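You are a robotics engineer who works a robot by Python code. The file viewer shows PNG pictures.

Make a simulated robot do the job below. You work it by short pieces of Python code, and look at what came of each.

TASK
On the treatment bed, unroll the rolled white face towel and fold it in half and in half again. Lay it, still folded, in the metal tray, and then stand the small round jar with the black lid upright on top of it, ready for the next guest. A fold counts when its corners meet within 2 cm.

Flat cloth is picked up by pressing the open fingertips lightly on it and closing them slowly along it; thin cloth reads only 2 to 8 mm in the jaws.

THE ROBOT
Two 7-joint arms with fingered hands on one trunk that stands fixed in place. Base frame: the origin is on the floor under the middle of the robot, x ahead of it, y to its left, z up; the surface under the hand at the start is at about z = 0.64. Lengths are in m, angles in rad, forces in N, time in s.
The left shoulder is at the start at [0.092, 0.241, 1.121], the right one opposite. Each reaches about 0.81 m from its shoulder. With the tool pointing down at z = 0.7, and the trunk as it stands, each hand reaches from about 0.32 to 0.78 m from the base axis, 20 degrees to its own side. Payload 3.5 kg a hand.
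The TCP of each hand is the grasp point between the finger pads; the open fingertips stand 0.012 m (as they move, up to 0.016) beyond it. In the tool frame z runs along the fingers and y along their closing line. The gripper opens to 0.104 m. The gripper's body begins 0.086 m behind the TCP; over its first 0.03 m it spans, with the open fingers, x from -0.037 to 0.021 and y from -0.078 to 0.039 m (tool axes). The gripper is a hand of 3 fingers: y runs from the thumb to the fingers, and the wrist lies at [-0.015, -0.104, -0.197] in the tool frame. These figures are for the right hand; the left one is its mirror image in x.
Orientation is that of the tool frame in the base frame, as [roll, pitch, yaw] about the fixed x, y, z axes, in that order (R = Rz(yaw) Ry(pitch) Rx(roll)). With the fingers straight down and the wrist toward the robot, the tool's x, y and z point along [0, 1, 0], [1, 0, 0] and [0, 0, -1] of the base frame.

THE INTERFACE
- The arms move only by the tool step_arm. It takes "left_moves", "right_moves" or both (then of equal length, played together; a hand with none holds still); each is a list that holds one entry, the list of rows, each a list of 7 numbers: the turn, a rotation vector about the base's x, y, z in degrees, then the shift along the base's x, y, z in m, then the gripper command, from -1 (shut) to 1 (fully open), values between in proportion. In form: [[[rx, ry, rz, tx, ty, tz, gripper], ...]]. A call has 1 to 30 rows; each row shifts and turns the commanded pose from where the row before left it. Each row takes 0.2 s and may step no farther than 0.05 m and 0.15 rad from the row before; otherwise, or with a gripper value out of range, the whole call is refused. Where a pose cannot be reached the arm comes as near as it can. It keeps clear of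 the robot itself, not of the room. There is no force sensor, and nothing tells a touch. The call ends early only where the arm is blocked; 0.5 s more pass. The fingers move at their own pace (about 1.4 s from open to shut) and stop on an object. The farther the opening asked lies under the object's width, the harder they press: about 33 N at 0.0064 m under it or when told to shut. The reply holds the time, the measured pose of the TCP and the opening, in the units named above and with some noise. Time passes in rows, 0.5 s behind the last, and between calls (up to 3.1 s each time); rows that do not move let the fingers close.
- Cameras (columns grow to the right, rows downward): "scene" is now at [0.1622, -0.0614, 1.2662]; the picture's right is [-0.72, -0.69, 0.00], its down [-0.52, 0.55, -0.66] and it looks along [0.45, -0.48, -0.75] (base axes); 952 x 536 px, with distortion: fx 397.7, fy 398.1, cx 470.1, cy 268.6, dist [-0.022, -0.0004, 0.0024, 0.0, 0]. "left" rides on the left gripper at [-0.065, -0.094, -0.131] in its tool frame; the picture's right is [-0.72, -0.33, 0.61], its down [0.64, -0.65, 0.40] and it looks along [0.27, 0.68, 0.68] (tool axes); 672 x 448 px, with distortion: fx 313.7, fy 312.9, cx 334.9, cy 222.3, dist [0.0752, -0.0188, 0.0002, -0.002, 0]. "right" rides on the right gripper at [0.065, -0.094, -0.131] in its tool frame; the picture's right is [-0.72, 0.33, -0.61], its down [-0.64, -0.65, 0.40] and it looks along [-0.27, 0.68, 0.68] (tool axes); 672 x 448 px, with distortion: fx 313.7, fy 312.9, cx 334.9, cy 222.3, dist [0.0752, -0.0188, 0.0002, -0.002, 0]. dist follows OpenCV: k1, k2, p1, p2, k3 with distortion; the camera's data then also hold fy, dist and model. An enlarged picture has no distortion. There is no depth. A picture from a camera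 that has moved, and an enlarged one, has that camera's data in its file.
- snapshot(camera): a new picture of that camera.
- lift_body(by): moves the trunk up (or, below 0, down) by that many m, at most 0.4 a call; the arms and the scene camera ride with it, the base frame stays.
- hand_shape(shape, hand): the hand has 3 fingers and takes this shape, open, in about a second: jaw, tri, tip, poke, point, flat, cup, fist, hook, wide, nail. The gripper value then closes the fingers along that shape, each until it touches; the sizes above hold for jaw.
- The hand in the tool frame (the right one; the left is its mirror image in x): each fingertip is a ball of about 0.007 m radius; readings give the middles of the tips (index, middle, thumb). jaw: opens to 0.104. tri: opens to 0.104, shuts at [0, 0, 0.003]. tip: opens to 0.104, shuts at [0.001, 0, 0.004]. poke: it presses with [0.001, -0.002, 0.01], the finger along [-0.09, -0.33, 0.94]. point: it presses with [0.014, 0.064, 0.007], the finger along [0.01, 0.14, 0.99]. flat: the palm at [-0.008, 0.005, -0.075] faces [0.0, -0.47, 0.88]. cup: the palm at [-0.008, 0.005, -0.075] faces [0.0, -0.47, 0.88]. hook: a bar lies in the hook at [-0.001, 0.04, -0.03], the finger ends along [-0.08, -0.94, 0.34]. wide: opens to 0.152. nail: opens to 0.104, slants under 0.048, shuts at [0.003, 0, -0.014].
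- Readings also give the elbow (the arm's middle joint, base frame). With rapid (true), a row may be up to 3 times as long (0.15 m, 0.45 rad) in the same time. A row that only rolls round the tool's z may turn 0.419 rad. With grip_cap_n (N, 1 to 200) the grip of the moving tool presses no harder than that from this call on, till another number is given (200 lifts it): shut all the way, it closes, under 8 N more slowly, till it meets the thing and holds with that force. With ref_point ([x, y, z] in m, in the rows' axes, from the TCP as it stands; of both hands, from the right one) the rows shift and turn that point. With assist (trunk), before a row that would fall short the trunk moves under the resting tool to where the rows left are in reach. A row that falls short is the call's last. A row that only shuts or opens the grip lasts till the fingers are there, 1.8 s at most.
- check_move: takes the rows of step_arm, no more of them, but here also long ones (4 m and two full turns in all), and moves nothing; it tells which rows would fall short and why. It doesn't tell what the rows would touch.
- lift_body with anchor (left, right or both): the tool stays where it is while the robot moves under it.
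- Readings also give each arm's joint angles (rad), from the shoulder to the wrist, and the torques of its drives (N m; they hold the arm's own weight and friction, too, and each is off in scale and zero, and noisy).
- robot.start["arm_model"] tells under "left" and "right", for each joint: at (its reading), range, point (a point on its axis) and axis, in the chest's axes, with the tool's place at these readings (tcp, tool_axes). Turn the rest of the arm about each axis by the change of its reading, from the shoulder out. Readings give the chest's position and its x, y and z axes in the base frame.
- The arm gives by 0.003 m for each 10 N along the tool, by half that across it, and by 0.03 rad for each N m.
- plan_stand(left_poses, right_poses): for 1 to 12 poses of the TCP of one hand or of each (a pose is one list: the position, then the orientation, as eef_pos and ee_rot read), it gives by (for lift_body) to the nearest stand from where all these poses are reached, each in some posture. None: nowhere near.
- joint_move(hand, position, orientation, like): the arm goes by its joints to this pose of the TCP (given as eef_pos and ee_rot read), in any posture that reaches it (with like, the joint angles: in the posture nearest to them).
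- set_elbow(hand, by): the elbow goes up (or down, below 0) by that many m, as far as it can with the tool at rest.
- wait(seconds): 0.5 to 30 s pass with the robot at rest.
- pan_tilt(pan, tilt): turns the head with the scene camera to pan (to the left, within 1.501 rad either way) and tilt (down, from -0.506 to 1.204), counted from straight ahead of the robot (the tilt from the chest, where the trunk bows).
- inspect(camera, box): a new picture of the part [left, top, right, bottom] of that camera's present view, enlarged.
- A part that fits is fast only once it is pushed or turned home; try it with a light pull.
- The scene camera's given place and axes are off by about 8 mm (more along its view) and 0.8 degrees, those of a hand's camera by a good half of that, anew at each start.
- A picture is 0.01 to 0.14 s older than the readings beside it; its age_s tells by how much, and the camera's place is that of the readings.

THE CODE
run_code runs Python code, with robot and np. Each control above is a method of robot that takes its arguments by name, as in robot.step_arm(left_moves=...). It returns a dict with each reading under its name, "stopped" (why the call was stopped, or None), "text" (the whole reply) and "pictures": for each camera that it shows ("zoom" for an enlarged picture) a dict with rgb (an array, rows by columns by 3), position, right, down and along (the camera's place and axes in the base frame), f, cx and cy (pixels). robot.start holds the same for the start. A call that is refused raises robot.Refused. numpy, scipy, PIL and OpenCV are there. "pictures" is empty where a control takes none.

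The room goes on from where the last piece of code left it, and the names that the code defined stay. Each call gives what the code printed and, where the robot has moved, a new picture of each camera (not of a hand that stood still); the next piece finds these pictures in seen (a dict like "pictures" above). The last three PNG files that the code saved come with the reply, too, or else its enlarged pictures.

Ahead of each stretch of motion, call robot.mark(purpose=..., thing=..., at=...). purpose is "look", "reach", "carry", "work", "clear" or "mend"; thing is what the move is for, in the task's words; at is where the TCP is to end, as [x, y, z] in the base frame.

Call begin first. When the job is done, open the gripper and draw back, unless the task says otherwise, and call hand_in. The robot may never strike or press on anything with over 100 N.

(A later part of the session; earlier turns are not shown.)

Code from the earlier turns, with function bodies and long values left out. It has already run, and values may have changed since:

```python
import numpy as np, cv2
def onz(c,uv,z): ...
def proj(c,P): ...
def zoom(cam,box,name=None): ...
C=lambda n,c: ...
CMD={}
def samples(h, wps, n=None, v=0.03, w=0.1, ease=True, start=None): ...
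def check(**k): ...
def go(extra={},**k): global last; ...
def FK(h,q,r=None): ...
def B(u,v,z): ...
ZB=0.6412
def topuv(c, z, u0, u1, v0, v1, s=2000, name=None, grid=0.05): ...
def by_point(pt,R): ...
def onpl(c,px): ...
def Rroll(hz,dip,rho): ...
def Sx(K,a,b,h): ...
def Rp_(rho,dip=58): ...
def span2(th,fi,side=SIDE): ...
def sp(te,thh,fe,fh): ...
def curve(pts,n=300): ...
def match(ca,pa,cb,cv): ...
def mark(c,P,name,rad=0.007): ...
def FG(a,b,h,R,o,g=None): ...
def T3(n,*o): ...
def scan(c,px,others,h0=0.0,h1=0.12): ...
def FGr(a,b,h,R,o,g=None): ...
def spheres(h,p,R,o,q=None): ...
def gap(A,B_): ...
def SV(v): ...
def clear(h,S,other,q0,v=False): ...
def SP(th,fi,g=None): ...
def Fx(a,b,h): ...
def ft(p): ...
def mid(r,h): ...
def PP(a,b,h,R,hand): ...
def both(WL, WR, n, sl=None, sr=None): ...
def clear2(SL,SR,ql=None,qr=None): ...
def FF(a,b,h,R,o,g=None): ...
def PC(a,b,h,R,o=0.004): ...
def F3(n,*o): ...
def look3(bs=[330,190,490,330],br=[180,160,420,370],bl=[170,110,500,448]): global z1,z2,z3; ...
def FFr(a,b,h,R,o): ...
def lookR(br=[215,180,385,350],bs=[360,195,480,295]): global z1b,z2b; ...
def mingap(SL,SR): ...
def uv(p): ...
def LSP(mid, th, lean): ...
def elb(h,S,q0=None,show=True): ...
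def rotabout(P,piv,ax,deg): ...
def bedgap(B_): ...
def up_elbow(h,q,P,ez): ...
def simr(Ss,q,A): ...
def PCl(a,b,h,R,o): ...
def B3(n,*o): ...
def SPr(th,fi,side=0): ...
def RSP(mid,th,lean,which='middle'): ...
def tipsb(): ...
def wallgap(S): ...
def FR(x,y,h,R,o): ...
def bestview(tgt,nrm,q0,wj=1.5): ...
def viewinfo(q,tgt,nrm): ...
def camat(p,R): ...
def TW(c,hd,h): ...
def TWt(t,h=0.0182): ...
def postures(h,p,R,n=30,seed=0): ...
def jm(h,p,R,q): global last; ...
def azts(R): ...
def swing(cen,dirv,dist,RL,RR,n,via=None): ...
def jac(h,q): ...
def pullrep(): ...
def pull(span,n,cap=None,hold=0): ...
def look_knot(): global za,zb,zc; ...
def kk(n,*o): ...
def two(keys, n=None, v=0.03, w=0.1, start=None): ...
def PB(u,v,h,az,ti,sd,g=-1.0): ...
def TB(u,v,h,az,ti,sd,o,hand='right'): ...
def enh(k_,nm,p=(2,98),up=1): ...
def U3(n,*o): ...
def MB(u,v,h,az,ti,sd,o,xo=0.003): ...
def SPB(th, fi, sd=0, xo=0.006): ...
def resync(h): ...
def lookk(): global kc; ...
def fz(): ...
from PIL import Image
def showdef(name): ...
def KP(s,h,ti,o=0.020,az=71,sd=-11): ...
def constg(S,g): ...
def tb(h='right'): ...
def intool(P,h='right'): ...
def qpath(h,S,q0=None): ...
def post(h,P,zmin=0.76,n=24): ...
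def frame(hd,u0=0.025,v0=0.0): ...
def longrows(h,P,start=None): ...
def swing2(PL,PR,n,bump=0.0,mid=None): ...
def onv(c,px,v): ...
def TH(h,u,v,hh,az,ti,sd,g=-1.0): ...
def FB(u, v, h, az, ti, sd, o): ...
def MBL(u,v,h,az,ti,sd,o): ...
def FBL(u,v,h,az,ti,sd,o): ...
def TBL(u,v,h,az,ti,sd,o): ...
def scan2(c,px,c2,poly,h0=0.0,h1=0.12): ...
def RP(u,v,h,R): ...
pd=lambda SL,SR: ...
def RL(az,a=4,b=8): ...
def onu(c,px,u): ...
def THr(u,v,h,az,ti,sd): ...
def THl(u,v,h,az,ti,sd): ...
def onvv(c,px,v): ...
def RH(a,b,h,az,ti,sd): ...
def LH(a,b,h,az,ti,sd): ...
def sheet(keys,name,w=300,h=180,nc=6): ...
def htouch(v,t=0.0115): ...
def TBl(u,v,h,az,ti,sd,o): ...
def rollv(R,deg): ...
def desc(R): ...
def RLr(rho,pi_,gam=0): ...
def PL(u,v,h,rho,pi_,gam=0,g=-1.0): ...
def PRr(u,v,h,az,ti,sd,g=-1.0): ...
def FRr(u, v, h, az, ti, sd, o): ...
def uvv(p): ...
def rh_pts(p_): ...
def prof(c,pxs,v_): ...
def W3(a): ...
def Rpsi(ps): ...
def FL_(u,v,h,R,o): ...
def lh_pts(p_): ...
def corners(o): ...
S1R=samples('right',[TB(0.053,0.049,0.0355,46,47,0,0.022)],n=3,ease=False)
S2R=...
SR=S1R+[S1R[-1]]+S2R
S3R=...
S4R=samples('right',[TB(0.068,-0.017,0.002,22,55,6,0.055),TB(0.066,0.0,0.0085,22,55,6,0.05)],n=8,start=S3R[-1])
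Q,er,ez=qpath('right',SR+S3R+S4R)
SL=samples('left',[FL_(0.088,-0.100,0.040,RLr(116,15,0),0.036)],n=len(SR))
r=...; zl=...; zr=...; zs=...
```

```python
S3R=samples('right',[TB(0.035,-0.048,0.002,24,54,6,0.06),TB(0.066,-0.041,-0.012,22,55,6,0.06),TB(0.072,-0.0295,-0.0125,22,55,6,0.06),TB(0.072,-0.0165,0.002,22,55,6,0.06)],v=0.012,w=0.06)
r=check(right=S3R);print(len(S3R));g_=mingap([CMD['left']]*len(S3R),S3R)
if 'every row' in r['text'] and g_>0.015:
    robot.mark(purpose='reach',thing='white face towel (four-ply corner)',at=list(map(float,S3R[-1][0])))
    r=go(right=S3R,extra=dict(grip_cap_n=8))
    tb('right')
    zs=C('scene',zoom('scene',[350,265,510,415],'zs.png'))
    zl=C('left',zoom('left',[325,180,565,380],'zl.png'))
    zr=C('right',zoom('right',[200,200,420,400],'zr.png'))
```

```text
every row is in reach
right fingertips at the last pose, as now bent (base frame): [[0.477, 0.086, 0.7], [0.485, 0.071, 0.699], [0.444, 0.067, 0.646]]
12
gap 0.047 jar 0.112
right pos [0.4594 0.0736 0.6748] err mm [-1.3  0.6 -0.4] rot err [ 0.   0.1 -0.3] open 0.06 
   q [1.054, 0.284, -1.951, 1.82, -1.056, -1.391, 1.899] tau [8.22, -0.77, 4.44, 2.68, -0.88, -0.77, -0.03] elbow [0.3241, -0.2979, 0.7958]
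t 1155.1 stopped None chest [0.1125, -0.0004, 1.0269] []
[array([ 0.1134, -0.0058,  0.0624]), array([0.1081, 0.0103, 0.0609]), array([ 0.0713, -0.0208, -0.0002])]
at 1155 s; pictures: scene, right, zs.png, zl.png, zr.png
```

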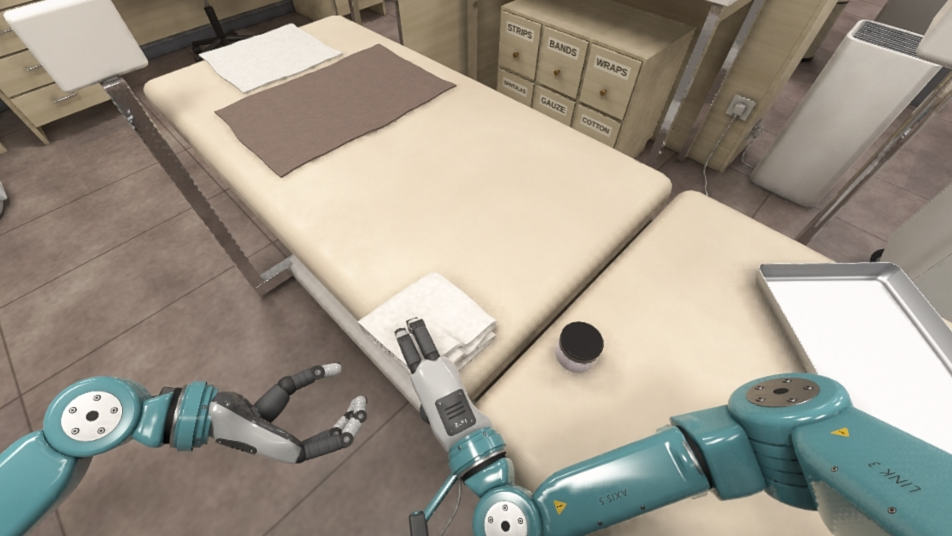

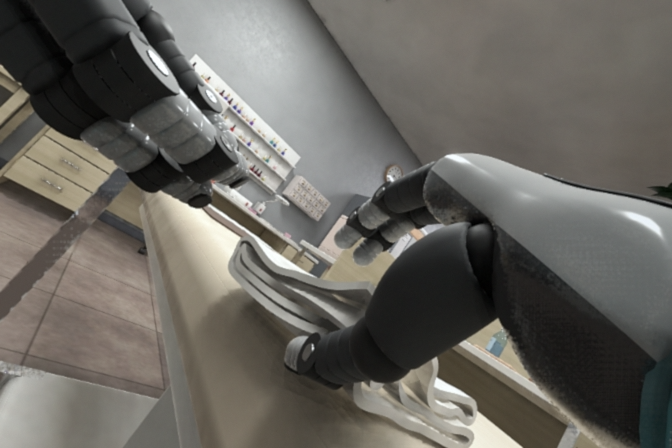

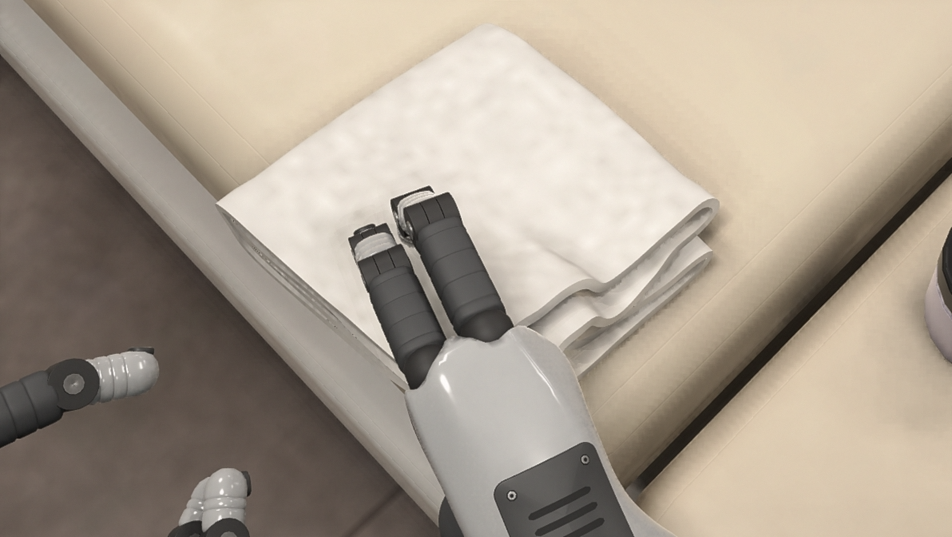

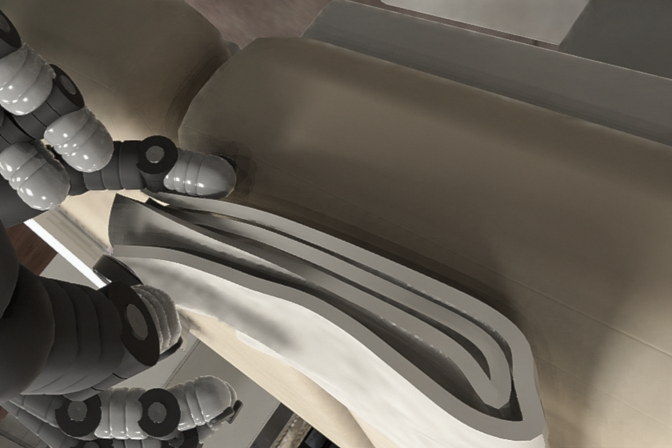

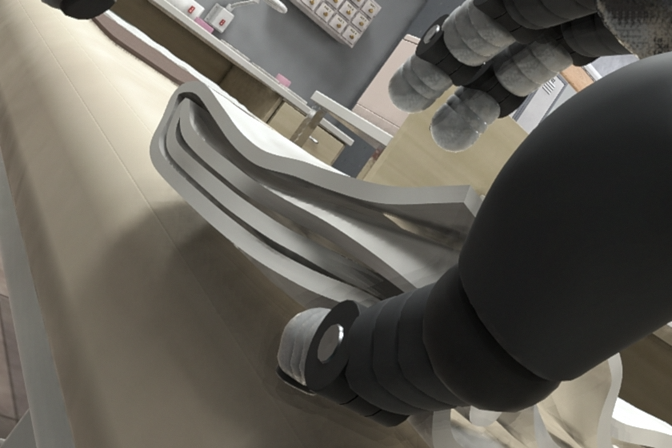

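```python
S4R=samples('right',[TB(0.068,-0.0095,0.0085,20,55,6,0.056),TB(0.062,0.002,0.0108,18,55,6,0.05)],n=7)
r=check(right=S4R);print(len(S4R),qpath('right',S4R)[1:])
if 'every row' in r['text']:
    robot.mark(purpose='reach',thing='white face towel (four-ply corner)',at=list(map(float,S4R[-1][0])))
    r=go(right=S4R,extra=dict(grip_cap_n=8))
    tb('right')
    zs=C('scene',zoom('scene',[350,265,510,415],'zs.png'))
    zl=C('left',zoom('left',[325,180,565,380],'zl.png'))
    zr=C('right',zoom('right',[200,200,420,400],'zr.png'))
```

```text
every row is in reach
right fingertips at the last pose, as now bent (base frame): [[0.485, 0.064, 0.708], [0.491, 0.048, 0.707], [0.444, 0.046, 0.646]]
7 (np.float64(1.1257161350214737e-07), np.float64(0.7941199291385735))
right pos [0.4628 0.0507 0.679 ] err mm [-1.9 -0.1 -0.9] rot err [0.4 0.2 0.3] open 0.0502 
   q [1.052, 0.321, -1.95, 1.864, -1.052, -1.454, 1.888] tau [8.39, -1.7, 3.8, 3.91, -0.95, -0.16, 0.12] elbow [0.3221, -0.3084, 0.7946]
t 1156.9 stopped None chest [0.1125, -0.0006, 1.027] []
[array([0.0957, 0.0127, 0.062 ]), array([0.0904, 0.0287, 0.061 ]), array([0.0605, 0.0003, 0.0091])]
at 1157 s; pictures: scene, right, zs.png, zl.png, zr.png
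```

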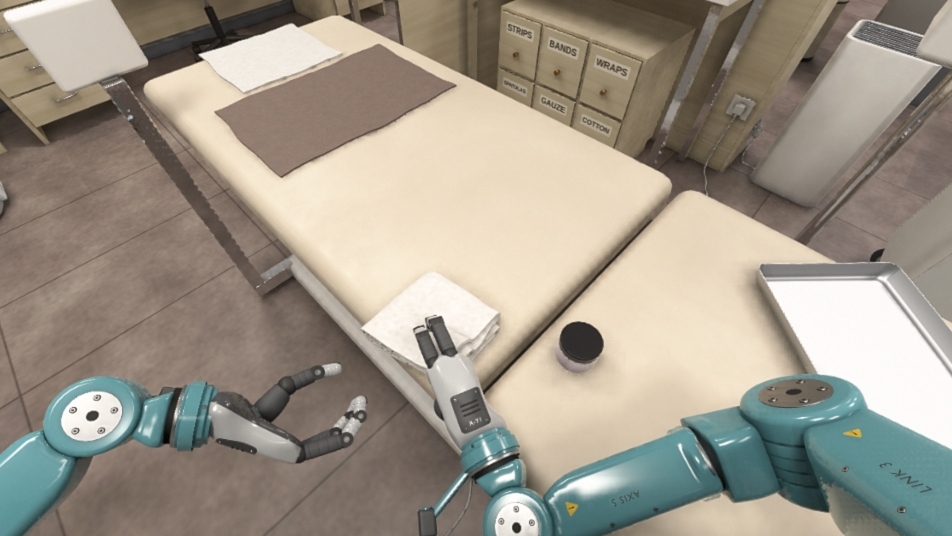

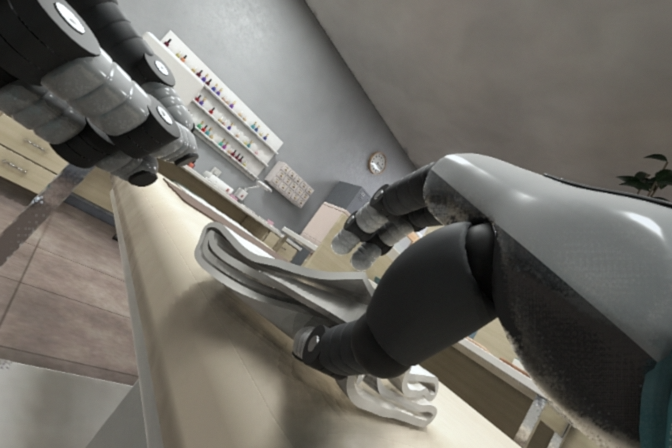

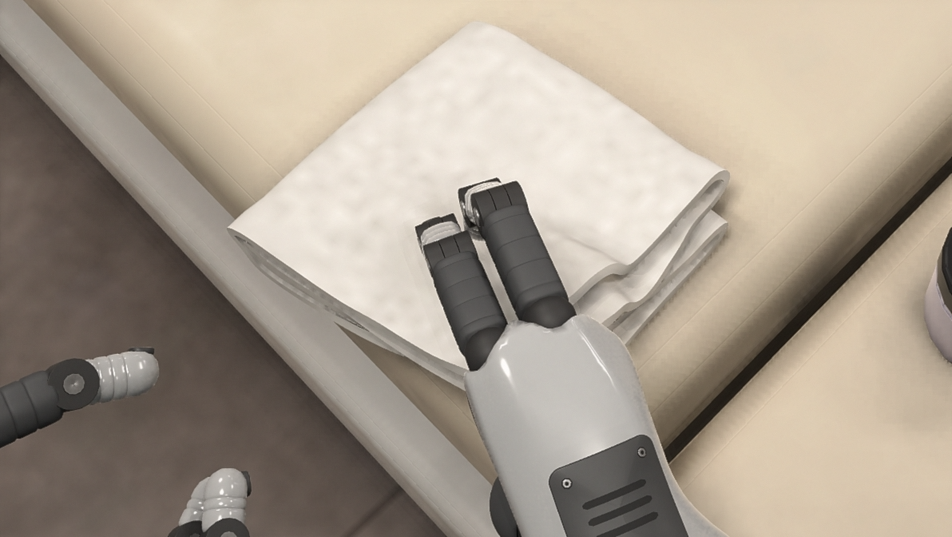

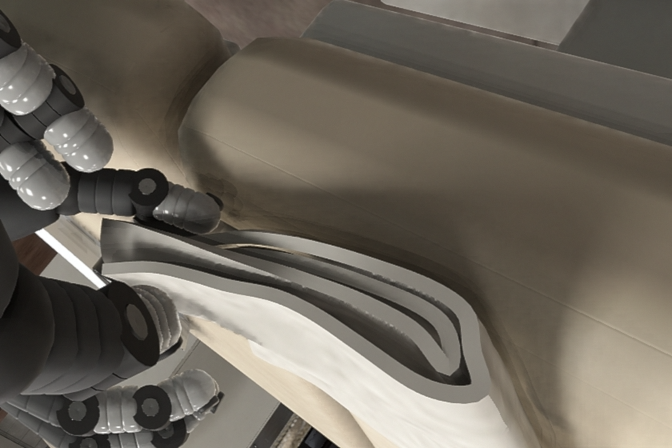

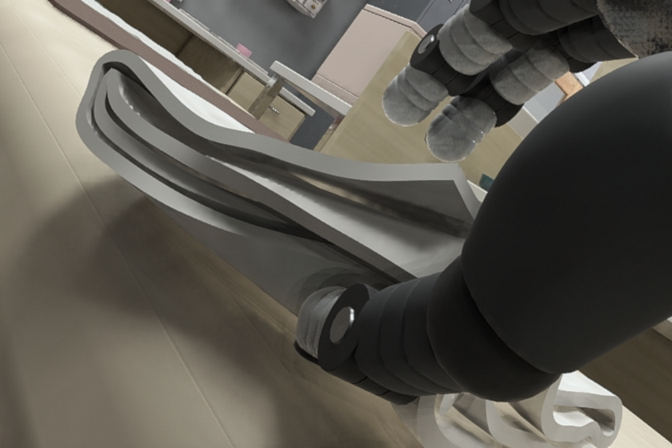

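```python
zl2=C('left',zoom('left',[350,240,450,320],'zl2.png'))
zr2=C('right',zoom('right',[250,260,400,380],'zr2.png'))
zs2=C('scene',zoom('scene',[380,330,460,400],'zs2.png'))
```

```text
at 1157 s; pictures: zl2.png, zr2.png, zs2.png
```

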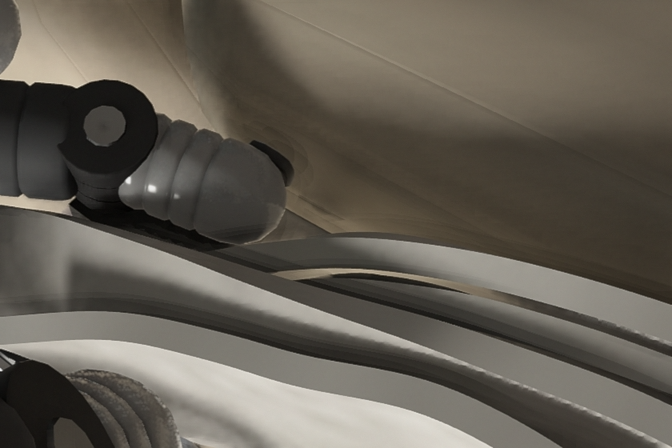

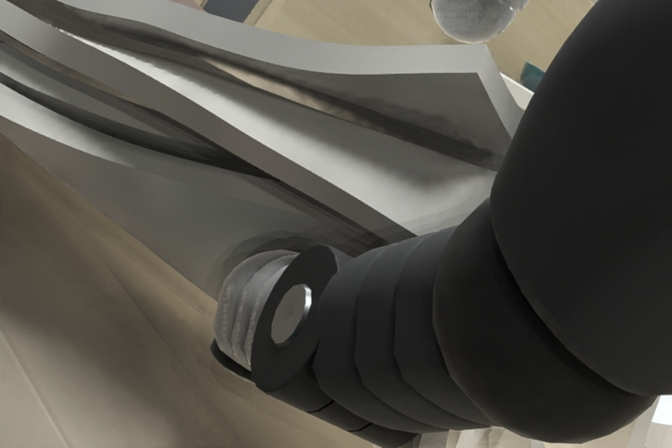

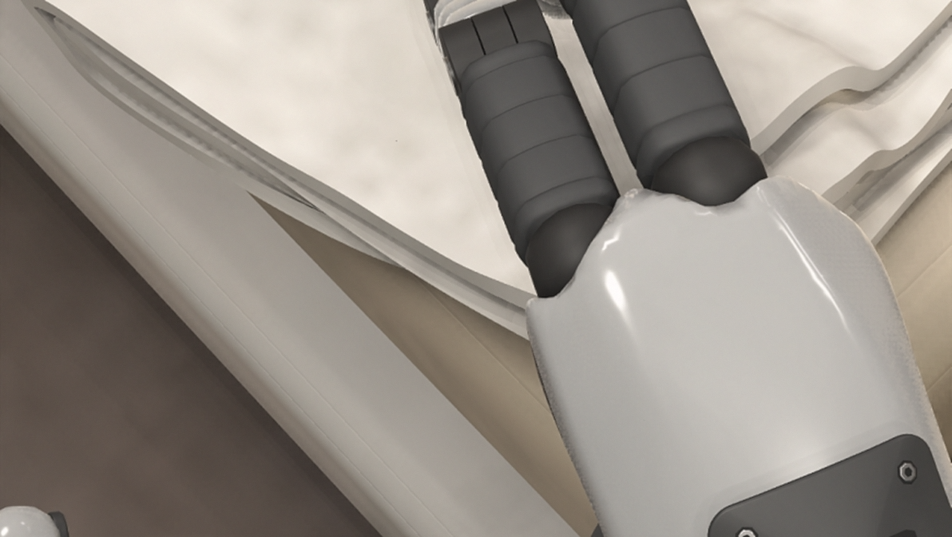

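```python
h2=[(672,315),(580,285),(500,262),(400,243),(330,244),(270,256),(230,266),(150,285)]
for px in [(10,105),(70,130),(130,153),(200,166),(255,176)]: print('K2 hem',scan2(zr2,px,zl2,h2,0,0.05),end=' | ');print()
def scanu(c,px,c2,poly,u0=0.0,u1=0.2):
    poly=np.array(poly,float);t=np.linspace(0,1,60)[:,None];pts=np.vstack([a+(b-a)*t for a,b in zip(poly[:-1],poly[1:])]);best=None
    for u_ in np.arange(u0,u1,0.0005):
        P=onu(c,px,u_);q=np.ravel(proj(c2,P));d=np.min(np.linalg.norm(pts-q,axis=1))
        if best is None or d<best[0]:best=(d,P)
    return uv(best[1]).round(4),round(best[0],1)
for px in [(10,105),(70,130),(130,153),(200,166),(255,176)]: print('K2 hem',scanu(zr2,px,zl2,h2))
h3=[(672,440),(560,395),(450,345),(330,302),(230,268),(140,236),(60,217),(0,210)]
for px in [(120,75),(200,120),(280,172),(340,208),(395,236)]: print('K3 hem',scanu(zr2,px,zl2,h3))
h1=[(560,440),(430,395),(300,368),(200,340),(100,326),(0,332)]
for px in [(200,25),(300,52),(400,60),(480,58)]: print('K1 hem',scanu(zr2,px,zl2,h1))
print('K3',uv(onvv(zl,(103,222),-0.008)).round(4),'K1',uv(onvv(zl,(104,268),-0.008)).round(4))
```

```text
K2 hem (array([ 0.1061, -0.0211,  0.0095]), np.float64(0.8)) | 
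K2 hem (array([ 0.0956, -0.0172,  0.0125]), np.float64(0.7)) | 
K2 hem (array([ 0.086 , -0.0135,  0.0155]), np.float64(7.3)) | 
K2 hem (array([ 0.0776, -0.009 ,  0.02  ]), np.float64(4.7)) | 
K2 hem (array([ 0.0709, -0.0058,  0.0235]), np.float64(5.9)) | 
K2 hem (array([ 0.106 , -0.0212,  0.0095]), np.float64(0.9))
K2 hem (array([ 0.0955, -0.0173,  0.0125]), np.float64(1.1))
K2 hem (array([ 0.087 , -0.0128,  0.0153]), np.float64(1.5))
K2 hem (array([ 0.0785, -0.0082,  0.0199]), np.float64(1.0))
K2 hem (array([ 0.072 , -0.0048,  0.0233]), np.float64(1.4))
K3 hem (array([ 0.0925, -0.0181,  0.023 ]), np.float64(0.7))
K3 hem (array([ 0.0755, -0.0154,  0.0255]), np.float64(0.2))
K3 hem (array([ 0.062 , -0.0111,  0.0268]), np.float64(0.8))
K3 hem (array([ 0.053 , -0.0081,  0.028 ]), np.float64(0.2))
K3 hem (array([ 0.045 , -0.0062,  0.0295]), np.float64(0.9))
K1 hem (array([ 0.0865, -0.0163,  0.0352]), np.float64(0.3))
K1 hem (array([ 0.0705, -0.0124,  0.0403]), np.float64(1.1))
K1 hem (array([ 0.057 , -0.0099,  0.0467]), np.float64(0.6))
K1 hem (array([ 0.0485, -0.0073,  0.0524]), np.float64(8.6))
K3 [ 0.0326 -0.008   0.0364] K1 [ 0.0481 -0.008   0.0509]
at 1157 s; pictures: none, as the robot has not moved
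```

```python
SR=samples('right',[TB(0.0625,-0.010,0.0150,16,55,6,0.05),TB(0.063,-0.026,0.0150,14,55,6,0.05),TB(0.064,-0.040,0.011,12,55,6,0.05)],v=0.007,w=0.06)
SR=constg(SR,CMD['right'][2])
r=check(right=SR);print(len(SR),qpath('right',SR)[1:]);g_=mingap([CMD['left']]*len(SR),SR)
if 'every row' in r['text'] and g_>0.012:
    robot.mark(purpose='work',thing='white face towel (draw the corner over the bed edge)',at=list(map(float,SR[-1][0])))
    r=go(right=SR,extra=dict(grip_cap_n=8))
    tb('right')
    zs=C('scene',zoom('scene',[350,265,510,415],'zs.png'))
    zl=C('left',zoom('left',[325,180,565,380],'zl.png'))
    zr=C('right',zoom('right',[200,200,420,400],'zr.png'))
```

```text
every row is in reach
right fingertips at the last pose, as now bent (base frame): [[0.455, 0.09, 0.704], [0.46, 0.074, 0.704], [0.419, 0.076, 0.651]]
8 (np.float64(1.6904796097393194e-07), np.float64(0.7709350702887379))
gap 0.055 jar 0.119
right pos [0.4348 0.0788 0.6801] err mm [-1.5 -1.  -0. ] rot err [ 0.2  0.1 -0.1] open 0.05 
   q [0.932, 0.168, -1.915, 1.787, -1.082, -1.595, 1.777] tau [6.87, -4.3, 3.85, 3.96, -0.85, -0.1, 0.01] elbow [0.2949, -0.2612, 0.7706]
t 1158.9 stopped None chest [0.1125, -0.0005, 1.027] []
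[array([ 0.0959, -0.0247,  0.0631]), array([ 0.0881, -0.0093,  0.0627]), array([ 0.0622, -0.0407,  0.0102])]
at 1159 s; pictures: scene, right, zs.png, zl.png, zr.png
```

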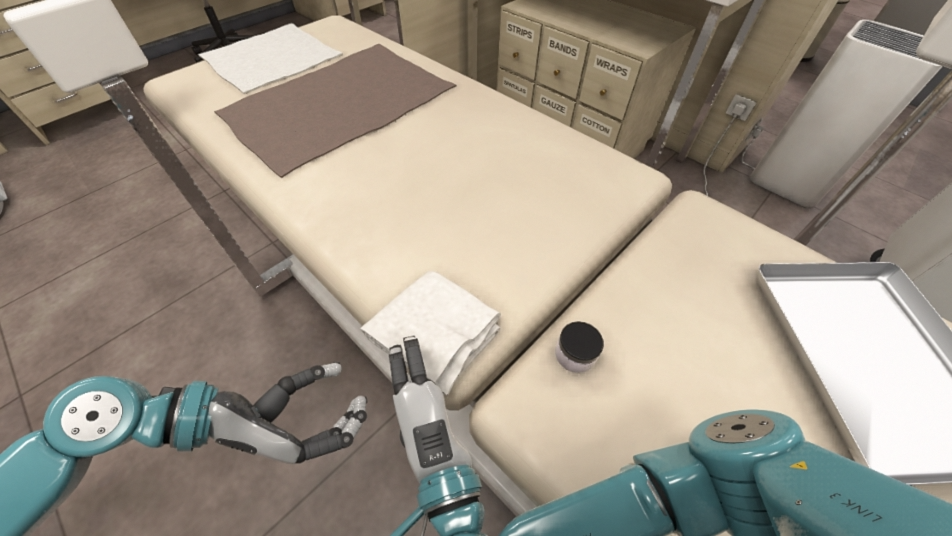

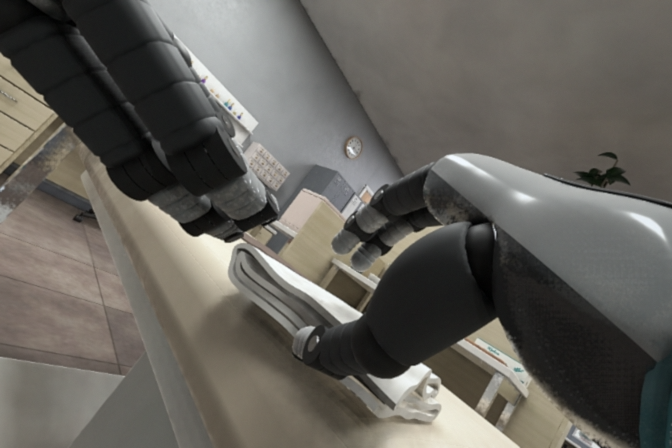

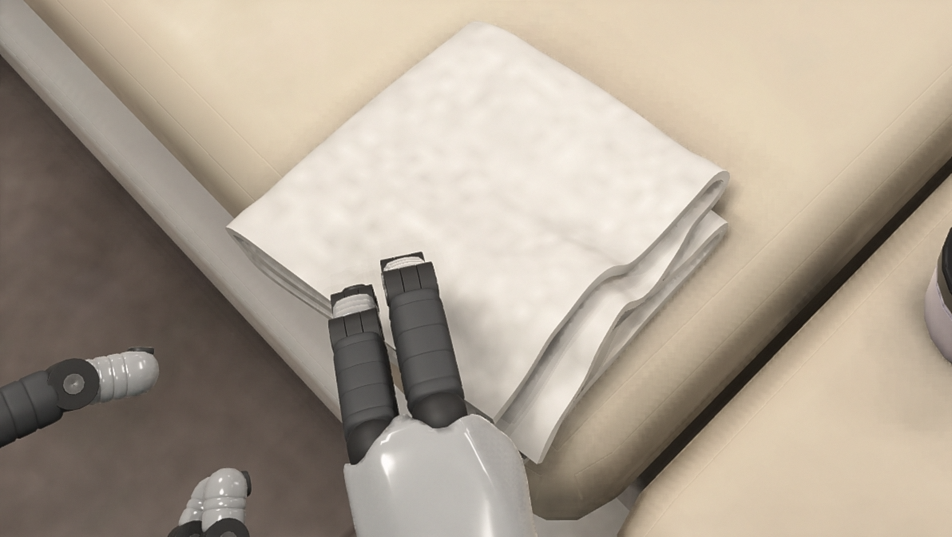

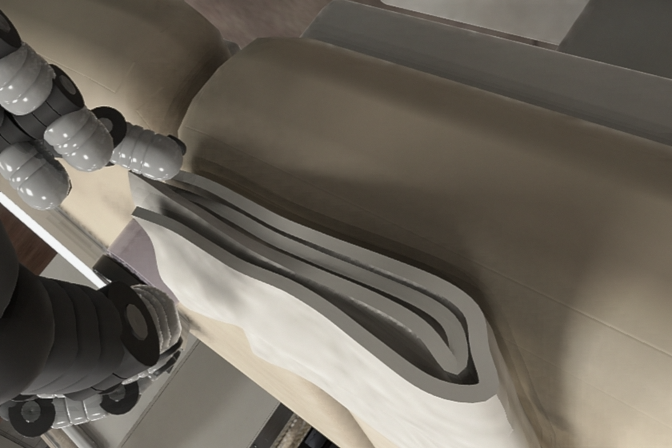

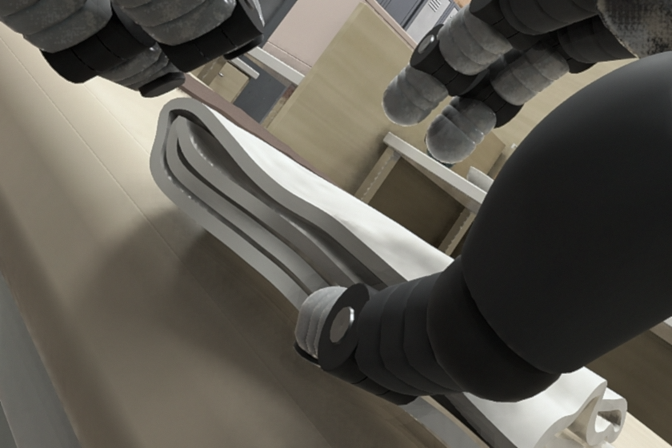

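```python
for nm_,px,hh_ in [('Mtop',(729,177),0.0247),('Mlow',(727,222),0.0144),('farleft',(475,22),0.016),('nearleft',(228,228),0.0214),('K3',(539,462),0.013),('K1',(495,425),0.027)]:
    print(nm_,uv(onz(zs,px,ZB+hh_)).round(4))
U3('K1',(zs,(495,425)),(zl,(134,211)));U3('K3',(zs,(539,462)),(zl,(129,172)))
im=topuv(zs,ZB+0.024,0.0,0.22,-0.06,0.15,s=4000,name='t.png',grid=0.02)
```

```text
Mtop [0.0497 0.1265 0.0247]
Mlow [0.0399 0.115  0.0144]
farleft [0.1886 0.1131 0.016 ]
nearleft [ 0.1811 -0.0285  0.0214]
K3 [ 0.025  -0.0073  0.013 ]
K1 [ 0.0422 -0.0119  0.027 ]
K1 [ 0.0433 -0.011   0.0258] [0.0008, 0.0008]
K3 [ 0.0252 -0.0072  0.0123] [0.0, 0.0]
at 1159 s; pictures: t.png
```

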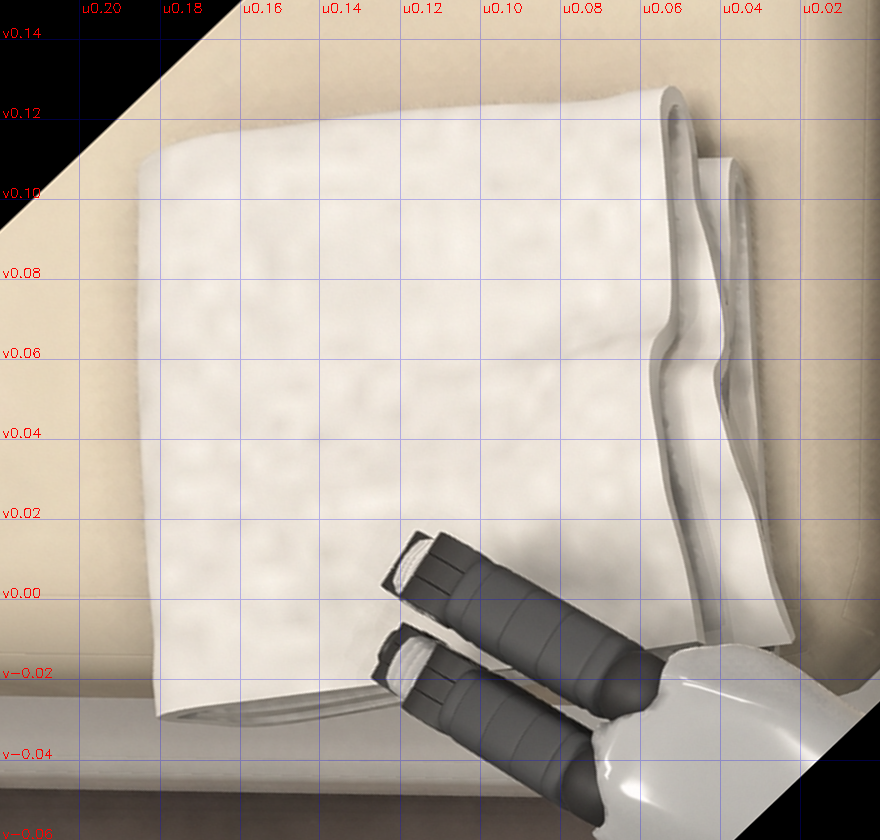

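```python
g0_=CMD['right'][2]
S1=samples('right',[TB(0.064,-0.034,0.046,16,47,4,0.05),TB(0.078,0.045,0.060,24,33,0,0.05),TB(0.085,0.088,0.040,28,26,0,0.05),TB(0.085,0.089,0.0208,28,26,0,0.05)],v=0.016,w=0.08)
S2=samples('right',[TB(0.086,0.061,0.0208,20,26,0,0.05)],n=6,start=S1[-1])
S3=samples('right',[TB(0.086,0.059,0.046,20,28,0,0.05),TB(0.074,-0.01,0.062,17,42,3,0.05)],v=0.016,w=0.08,start=S2[-1])
SR=constg(S1+S2+S3,g0_)
r=check(right=SR);print(len(S1),len(SR),qpath('right',SR)[1:]);g_=mingap([CMD['left']]*len(SR),SR)
if 'every row' in r['text'] and g_>0.012:
    robot.mark(purpose='work',thing='white face towel (slide the corner over the bed edge)',at=list(map(float,S2[-1][0])))
    r=go(right=SR[:len(S1)+len(S2)],extra=dict(grip_cap_n=8))
    tb('right')
    zs=C('scene',zoom('scene',[330,265,510,425],'zs.png'))
    zl=C('left',zoom('left',[325,180,605,400],'zl.png'))
```

```text
every row is in reach
right fingertips at the last pose, as now bent (base frame): [[0.492, 0.082, 0.745], [0.498, 0.066, 0.744], [0.447, 0.062, 0.702]]
15 29 (np.float64(6.825036297346929e-07), np.float64(0.77069321083821))
gap 0.049 jar 0.082
right pos [0.5332 0.0322 0.6797] err mm [-1.2  0.3  1. ] rot err [ 0.2 -0.1 -0.2] open 0.0502 
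   q [1.229, 0.368, -1.642, 1.951, -0.213, -1.286, 1.478] tau [9.74, -2.13, 5.0, 2.69, -0.6, 0.1, 0.09] elbow [0.3601, -0.321, 0.8392]
t 1163.4 stopped None chest [0.1129, -0.0005, 1.0261] []
[array([0.1397, 0.0799, 0.0491]), array([0.133 , 0.0958, 0.0494]), array([0.085 , 0.0595, 0.0211])]
at 1163 s; pictures: scene, right, zs.png, zl.png
```

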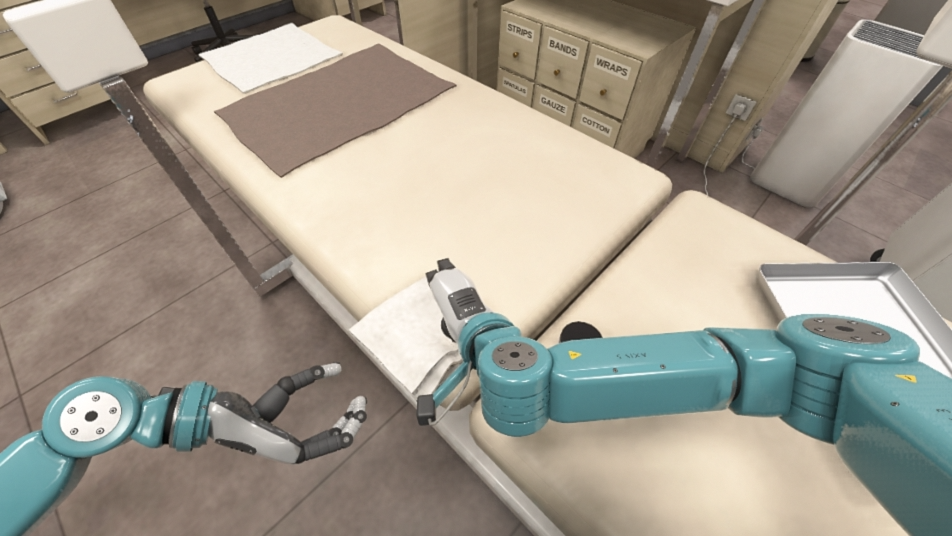

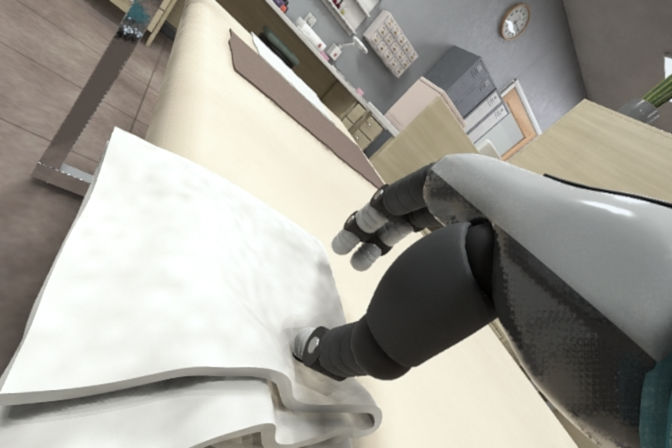

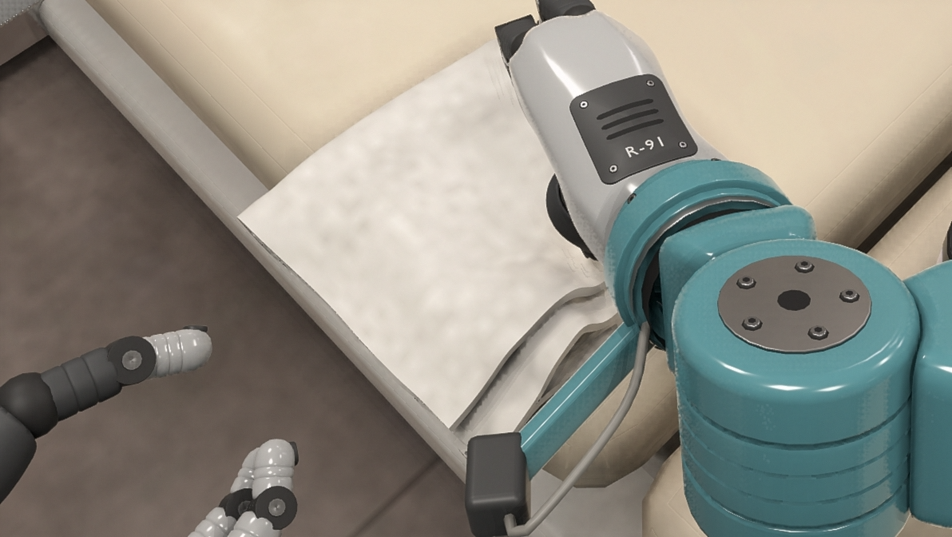

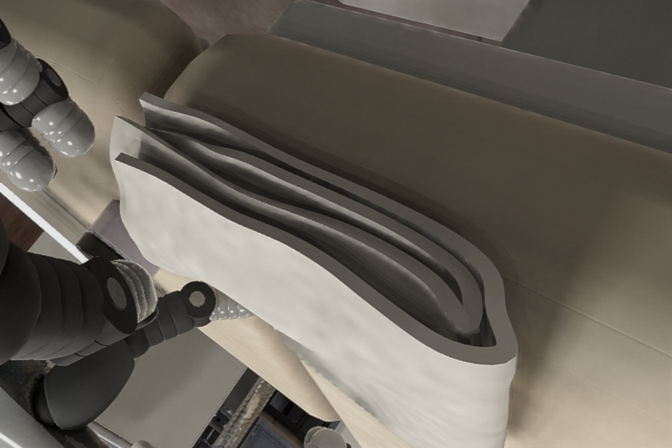

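```python
U3('K1',(zs,(451,428)),(zl,(119,158)));U3('nearleft',(zs,(238,216)),(zl,(510,360)))
for nm_,px in [('K2',(143,97)),('K4',(150,128)),('K3',(117,119))]:
    print(nm_,[uv(onvv(zl,px,v_)).round(4) for v_ in (-0.030,-0.036,-0.042)])
r1=C('right',seen['right'])
U3('K1',(r1,(2,395)),(zl,(119,158)))
```

```text
K1 [ 0.058  -0.0384  0.0187] [0.0001, 0.0001]
nearleft [ 0.1973 -0.0393  0.0138] [0.0002, 0.0002]
K2 [array([ 0.0387, -0.03  , -0.0129]), array([ 0.0445, -0.036 , -0.0104]), array([ 0.0502, -0.042 , -0.0079])]
K4 [array([ 0.0533, -0.03  , -0.0014]), array([ 0.0586, -0.036 ,  0.0007]), array([ 0.0639, -0.042 ,  0.0029])]
K3 [array([ 0.0352, -0.03  ,  0.0017]), array([ 0.0411, -0.036 ,  0.0037]), array([ 0.0469, -0.042 ,  0.0058])]
K1 [ 0.0577 -0.0387  0.0185] [0.0006, 0.0006]
at 1163 s; pictures: none, as the robot has not moved
```

```python
S2=samples('right',[TB(0.086,0.052,0.0208,18,26,0,0.05)],n=3,ease=False)
S3=samples('right',[TB(0.086,0.051,0.048,18,28,0,0.05),TB(0.076,-0.02,0.058,16,42,3,0.05),TB(0.062,-0.078,0.020,14,50,5,0.05),TB(0.058,-0.078,-0.024,14,54,6,0.05)],v=0.016,w=0.08,start=S2[-1])
SR=constg(S2+S3,g0_)
r=check(right=SR);Q,er,ez=qpath('right',SR);print(len(SR),er,ez,Q[-1].round(2));g_=mingap([CMD['left']]*len(SR),SR)
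print(rh_pts(SR[-1])[[0,2,5,9,10,12,15,19,20,22,25,29,34,37,38]].round(3))
pts=FK('right',Q[-1])[2];print(np.round(pts,3))
```

```text
right hand would fall short: row 15 (row 15: the arm would meet the robot's body; short by 0.01 m and 0.017 rad; another posture of the arm reaches the last pose; with assist the robot looks for a place from which the rows are in reach)
right fingertips at the last pose, as now bent (base frame): [[0.423, 0.113, 0.668], [0.429, 0.097, 0.667], [0.387, 0.098, 0.616]]
21 4.829459446252224e-07 0.7624078795731145 [ 0.92  0.07 -2.03  1.65 -1.06 -1.64  1.86]
gap 0.016 jar 0.110
[[ 0.093 -0.063  0.028  0.007]
 [ 0.087 -0.065  0.049  0.009]
 [ 0.076 -0.072  0.071  0.009]
 [ 0.026 -0.097  0.08   0.012]
 [ 0.086 -0.048  0.027  0.007]
 [ 0.079 -0.05   0.048  0.009]
 [ 0.065 -0.049  0.07   0.009]
 [ 0.014 -0.075  0.078  0.012]
 [ 0.058 -0.078 -0.024  0.007]
 [ 0.037 -0.089 -0.023  0.01 ]
 [ 0.011 -0.102 -0.015  0.013]
 [-0.019 -0.114  0.034  0.018]
 [-0.062 -0.121  0.044  0.03 ]
 [-0.132 -0.155  0.034  0.04 ]
 [-0.042 -0.2    0.008  0.024]]
[[ 0.132 -0.174  1.02 ]
 [ 0.132 -0.241  1.02 ]
 [ 0.183 -0.247  0.945]
 [ 0.292 -0.235  0.762]
 [ 0.273 -0.155  0.718]
 [ 0.201  0.015  0.675]
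 [ 0.254  0.033  0.676]]
at 1163 s; pictures: scene
```

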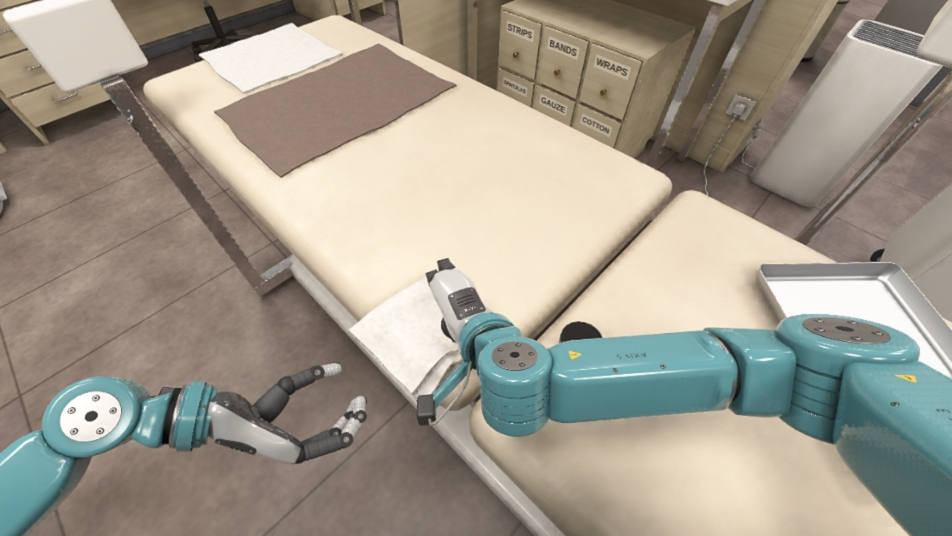

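```python
import inspect as _i
cs=C('scene',zoom('scene',[330,265,510,425],'a.png'))
cl=C('left',zoom('left',[325,180,605,400],'b.png'))
r=robot.snapshot(camera='scene');Image.fromarray(r['pictures']['scene']['rgb']).save('c.png')
```

```text
at 1163 s; pictures: a.png, b.png, c.png
```

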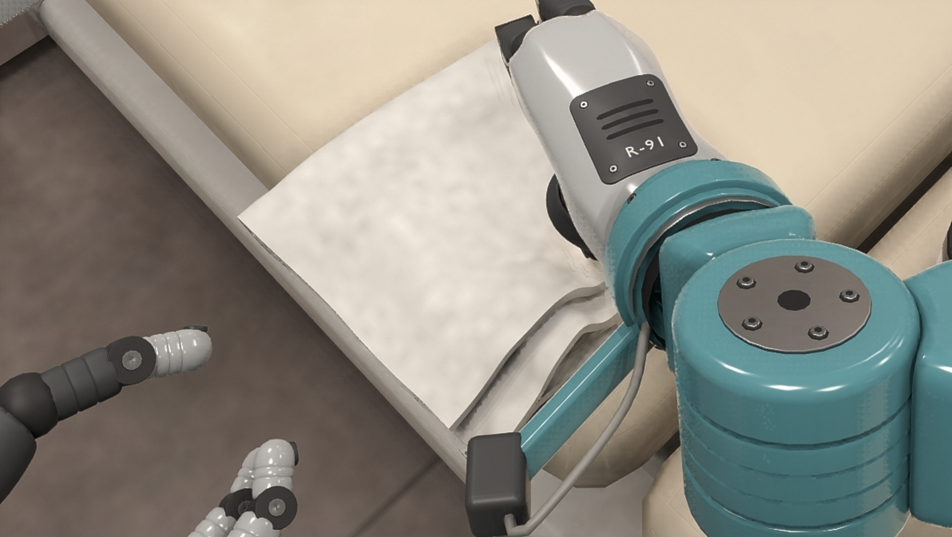

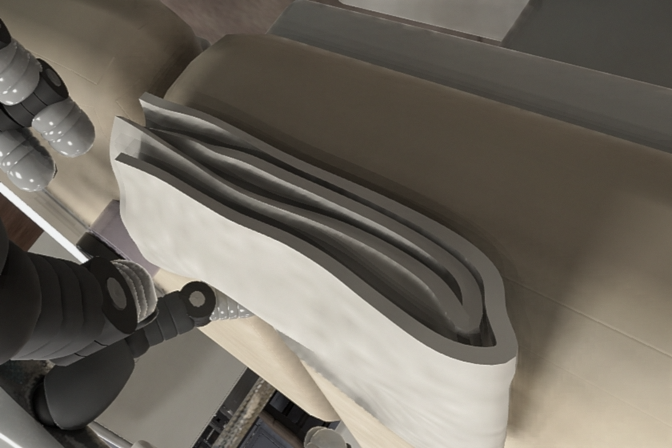

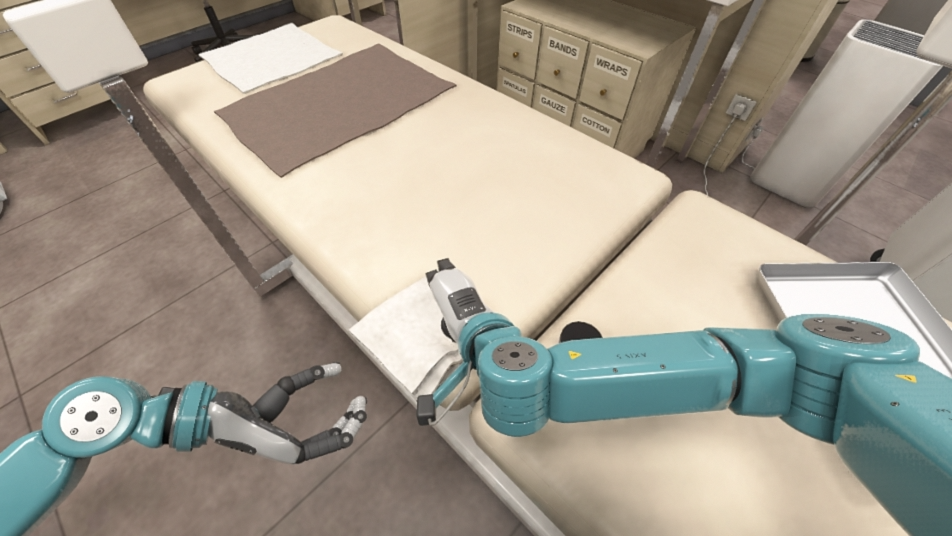

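```python
g0_=CMD['right'][2]
S1=constg(samples('right',[TB(0.086,0.050,0.0208,20,26,0,0.05)],n=6),g0_)
for az,sd in ((24,6),(28,6),(28,0),(32,6)):
    S2=samples('right',[TB(0.085,0.048,0.042,20,28,1,0.055),TB(0.038,-0.042,0.044,az,46,sd,0.06),TB(0.022,-0.055,0.0,az,54,sd,0.06),TB(0.024,-0.048,-0.027,az,55,sd,0.06),TB(0.066,-0.036,-0.027,az,55,sd,0.06)],start=S1[-1],n=24)
    S=S1+S2
    print(az,sd);r=check(right=S)
    Q,er,ez=qpath('right',S);print(Q[-1].round(2),round(er,4),round(ez,3))
    pts=FK('right',Q[-1])[2];print('elbow',uv(pts[3]).round(3),'wrist',uv(pts[5]).round(3),pts[5].round(3))
```

```text
24 6
every row is in reach
right fingertips at the last pose, as now bent (base frame): [[0.458, 0.096, 0.67], [0.466, 0.082, 0.669], [0.426, 0.076, 0.617]]
[ 0.98  0.26 -1.95  1.73 -1.14 -1.34  1.95] 0.0 0.772
elbow [-0.281  0.135  0.137] wrist [-0.133 -0.078  0.031] [ 0.256 -0.039  0.672]
28 6
every row is in reach
right fingertips at the last pose, as now bent (base frame): [[0.456, 0.099, 0.67], [0.465, 0.085, 0.669], [0.425, 0.076, 0.617]]
[ 0.99  0.3  -1.94  1.74 -1.17 -1.25  1.97] 0.0 0.776
elbow [-0.289  0.144  0.14 ] wrist [-0.136 -0.064  0.031] [ 0.265 -0.05   0.672]
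28 0
every row is in reach
right fingertips at the last pose, as now bent (base frame): [[0.457, 0.099, 0.67], [0.465, 0.084, 0.67], [0.426, 0.076, 0.617]]
[ 1.    0.24 -1.98  1.72 -1.11 -1.39  1.88] 0.0 0.773
elbow [-0.273  0.133  0.138] wrist [-0.131 -0.084  0.033] [ 0.253 -0.033  0.674]
32 6
every row is in reach
right fingertips at the last pose, as now bent (base frame): [[0.454, 0.101, 0.67], [0.465, 0.087, 0.669], [0.426, 0.076, 0.617]]
[ 1.    0.34 -1.93  1.75 -1.21 -1.16  2.01] 0.0 0.781
elbow [-0.296  0.151  0.144] wrist [-0.137 -0.05   0.031] [ 0.274 -0.061  0.672]
at 1163 s; pictures: scene
```

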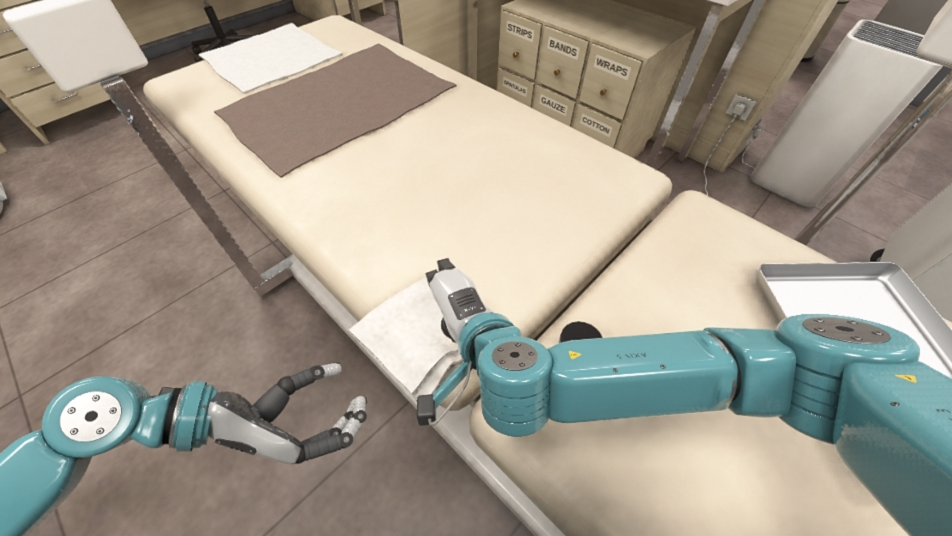

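```python
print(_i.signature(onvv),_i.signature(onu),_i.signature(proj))
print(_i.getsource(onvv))
for px in ((300,42),(480,90),(660,133)): print(onvv(cl,px,-0.025))
az,sd,ti=25,6,53
S2=samples('right',[TB(0.085,0.048,0.042,20,28,1,0.055),TB(0.038,-0.042,0.046,az,46,sd,0.06),TB(0.022,-0.056,0.002,az,ti,sd,0.06),TB(0.022,-0.050,-0.027,az,ti,sd,0.06)],start=S1[-1],n=20)
S3=samples('right',[TB(0.066,-0.036,-0.027,az,ti,sd,0.06)],start=S2[-1],n=6)
def camof(h,pose):
    m=1 if h=='right' else -1
    p,R,_=pose
    return dict(position=p+R@np.array([m*0.065,-0.094,-0.131]),right=R@np.array([-0.72,m*0.33,-m*0.61]),down=R@np.array([-m*0.64,-0.65,0.40]),along=R@np.array([-m*0.27,0.68,0.68]),f=313.7,fy=312.9,cx=334.9,cy=222.3,dist=None)
for Lp in [(0.088,-0.100,0.040),(0.11,-0.12,0.035),(0.13,-0.125,0.03),(0.11,-0.135,0.03)]:
    L1=FL_(*Lp,RLr(116,15,0),0.036)
    SL=samples('left',[L1],n=len(S2))
    print(Lp);mingap(SL+[SL[-1]]*6,S2+S3)
    c=camof('left',L1);print(uv(c['position']).round(3),proj(c,B(0.05,-0.048,ZB)).round(0))
    Q,er,ez=qpath('left',SL);print(Q[-1].round(2),er)
c=camof('right',S2[-1]);print('rc',uv(c['position']).round(3),proj(c,B(0.05,-0.048,ZB)).round(0))
```

```text
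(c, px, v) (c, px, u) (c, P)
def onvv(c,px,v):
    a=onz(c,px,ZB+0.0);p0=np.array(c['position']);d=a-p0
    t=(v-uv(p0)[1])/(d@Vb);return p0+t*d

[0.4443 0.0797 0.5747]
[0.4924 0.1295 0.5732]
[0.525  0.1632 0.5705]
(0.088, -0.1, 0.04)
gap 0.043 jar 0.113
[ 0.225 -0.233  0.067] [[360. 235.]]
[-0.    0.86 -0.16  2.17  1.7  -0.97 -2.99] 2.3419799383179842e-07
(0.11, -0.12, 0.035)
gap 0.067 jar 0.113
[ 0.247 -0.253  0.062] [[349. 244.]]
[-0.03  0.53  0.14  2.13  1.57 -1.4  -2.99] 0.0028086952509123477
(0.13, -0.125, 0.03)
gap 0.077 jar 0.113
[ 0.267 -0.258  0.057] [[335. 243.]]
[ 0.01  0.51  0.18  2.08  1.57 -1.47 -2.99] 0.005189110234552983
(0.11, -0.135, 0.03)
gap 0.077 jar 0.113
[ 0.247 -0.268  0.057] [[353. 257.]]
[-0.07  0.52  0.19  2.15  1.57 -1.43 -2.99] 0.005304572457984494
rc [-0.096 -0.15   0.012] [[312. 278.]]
at 1163 s; pictures: none, as the robot has not moved
```

```python
robot.mark(purpose='work',thing='folded towel: slide its corner over the bed edge',at=[float(x) for x in S1[-1][0]])
go(right=S1);tb()
cs=C('scene',zoom('scene',[330,265,510,425],'a.png'))
cl=C('left',zoom('left',[325,180,605,400],'b.png'))
```

```text
right pos [0.5258 0.0384 0.6776] err mm [-0.7 -1.1 -1.1] rot err [ 0.2 -0.1 -0. ] open 0.0502 
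   q [1.213, 0.346, -1.646, 1.957, -0.227, -1.314, 1.473] tau [9.58, -2.29, 4.63, 2.85, -0.55, 0.21, 0.09] elbow [0.3605, -0.3152, 0.8332]
t 1165.0 stopped None chest [0.1129, -0.0005, 1.0261] []
[array([0.139 , 0.0703, 0.047 ]), array([0.1323, 0.0861, 0.0473]), array([0.0843, 0.0499, 0.019 ])]
at 1166 s; pictures: scene, right, a.png, b.png
```

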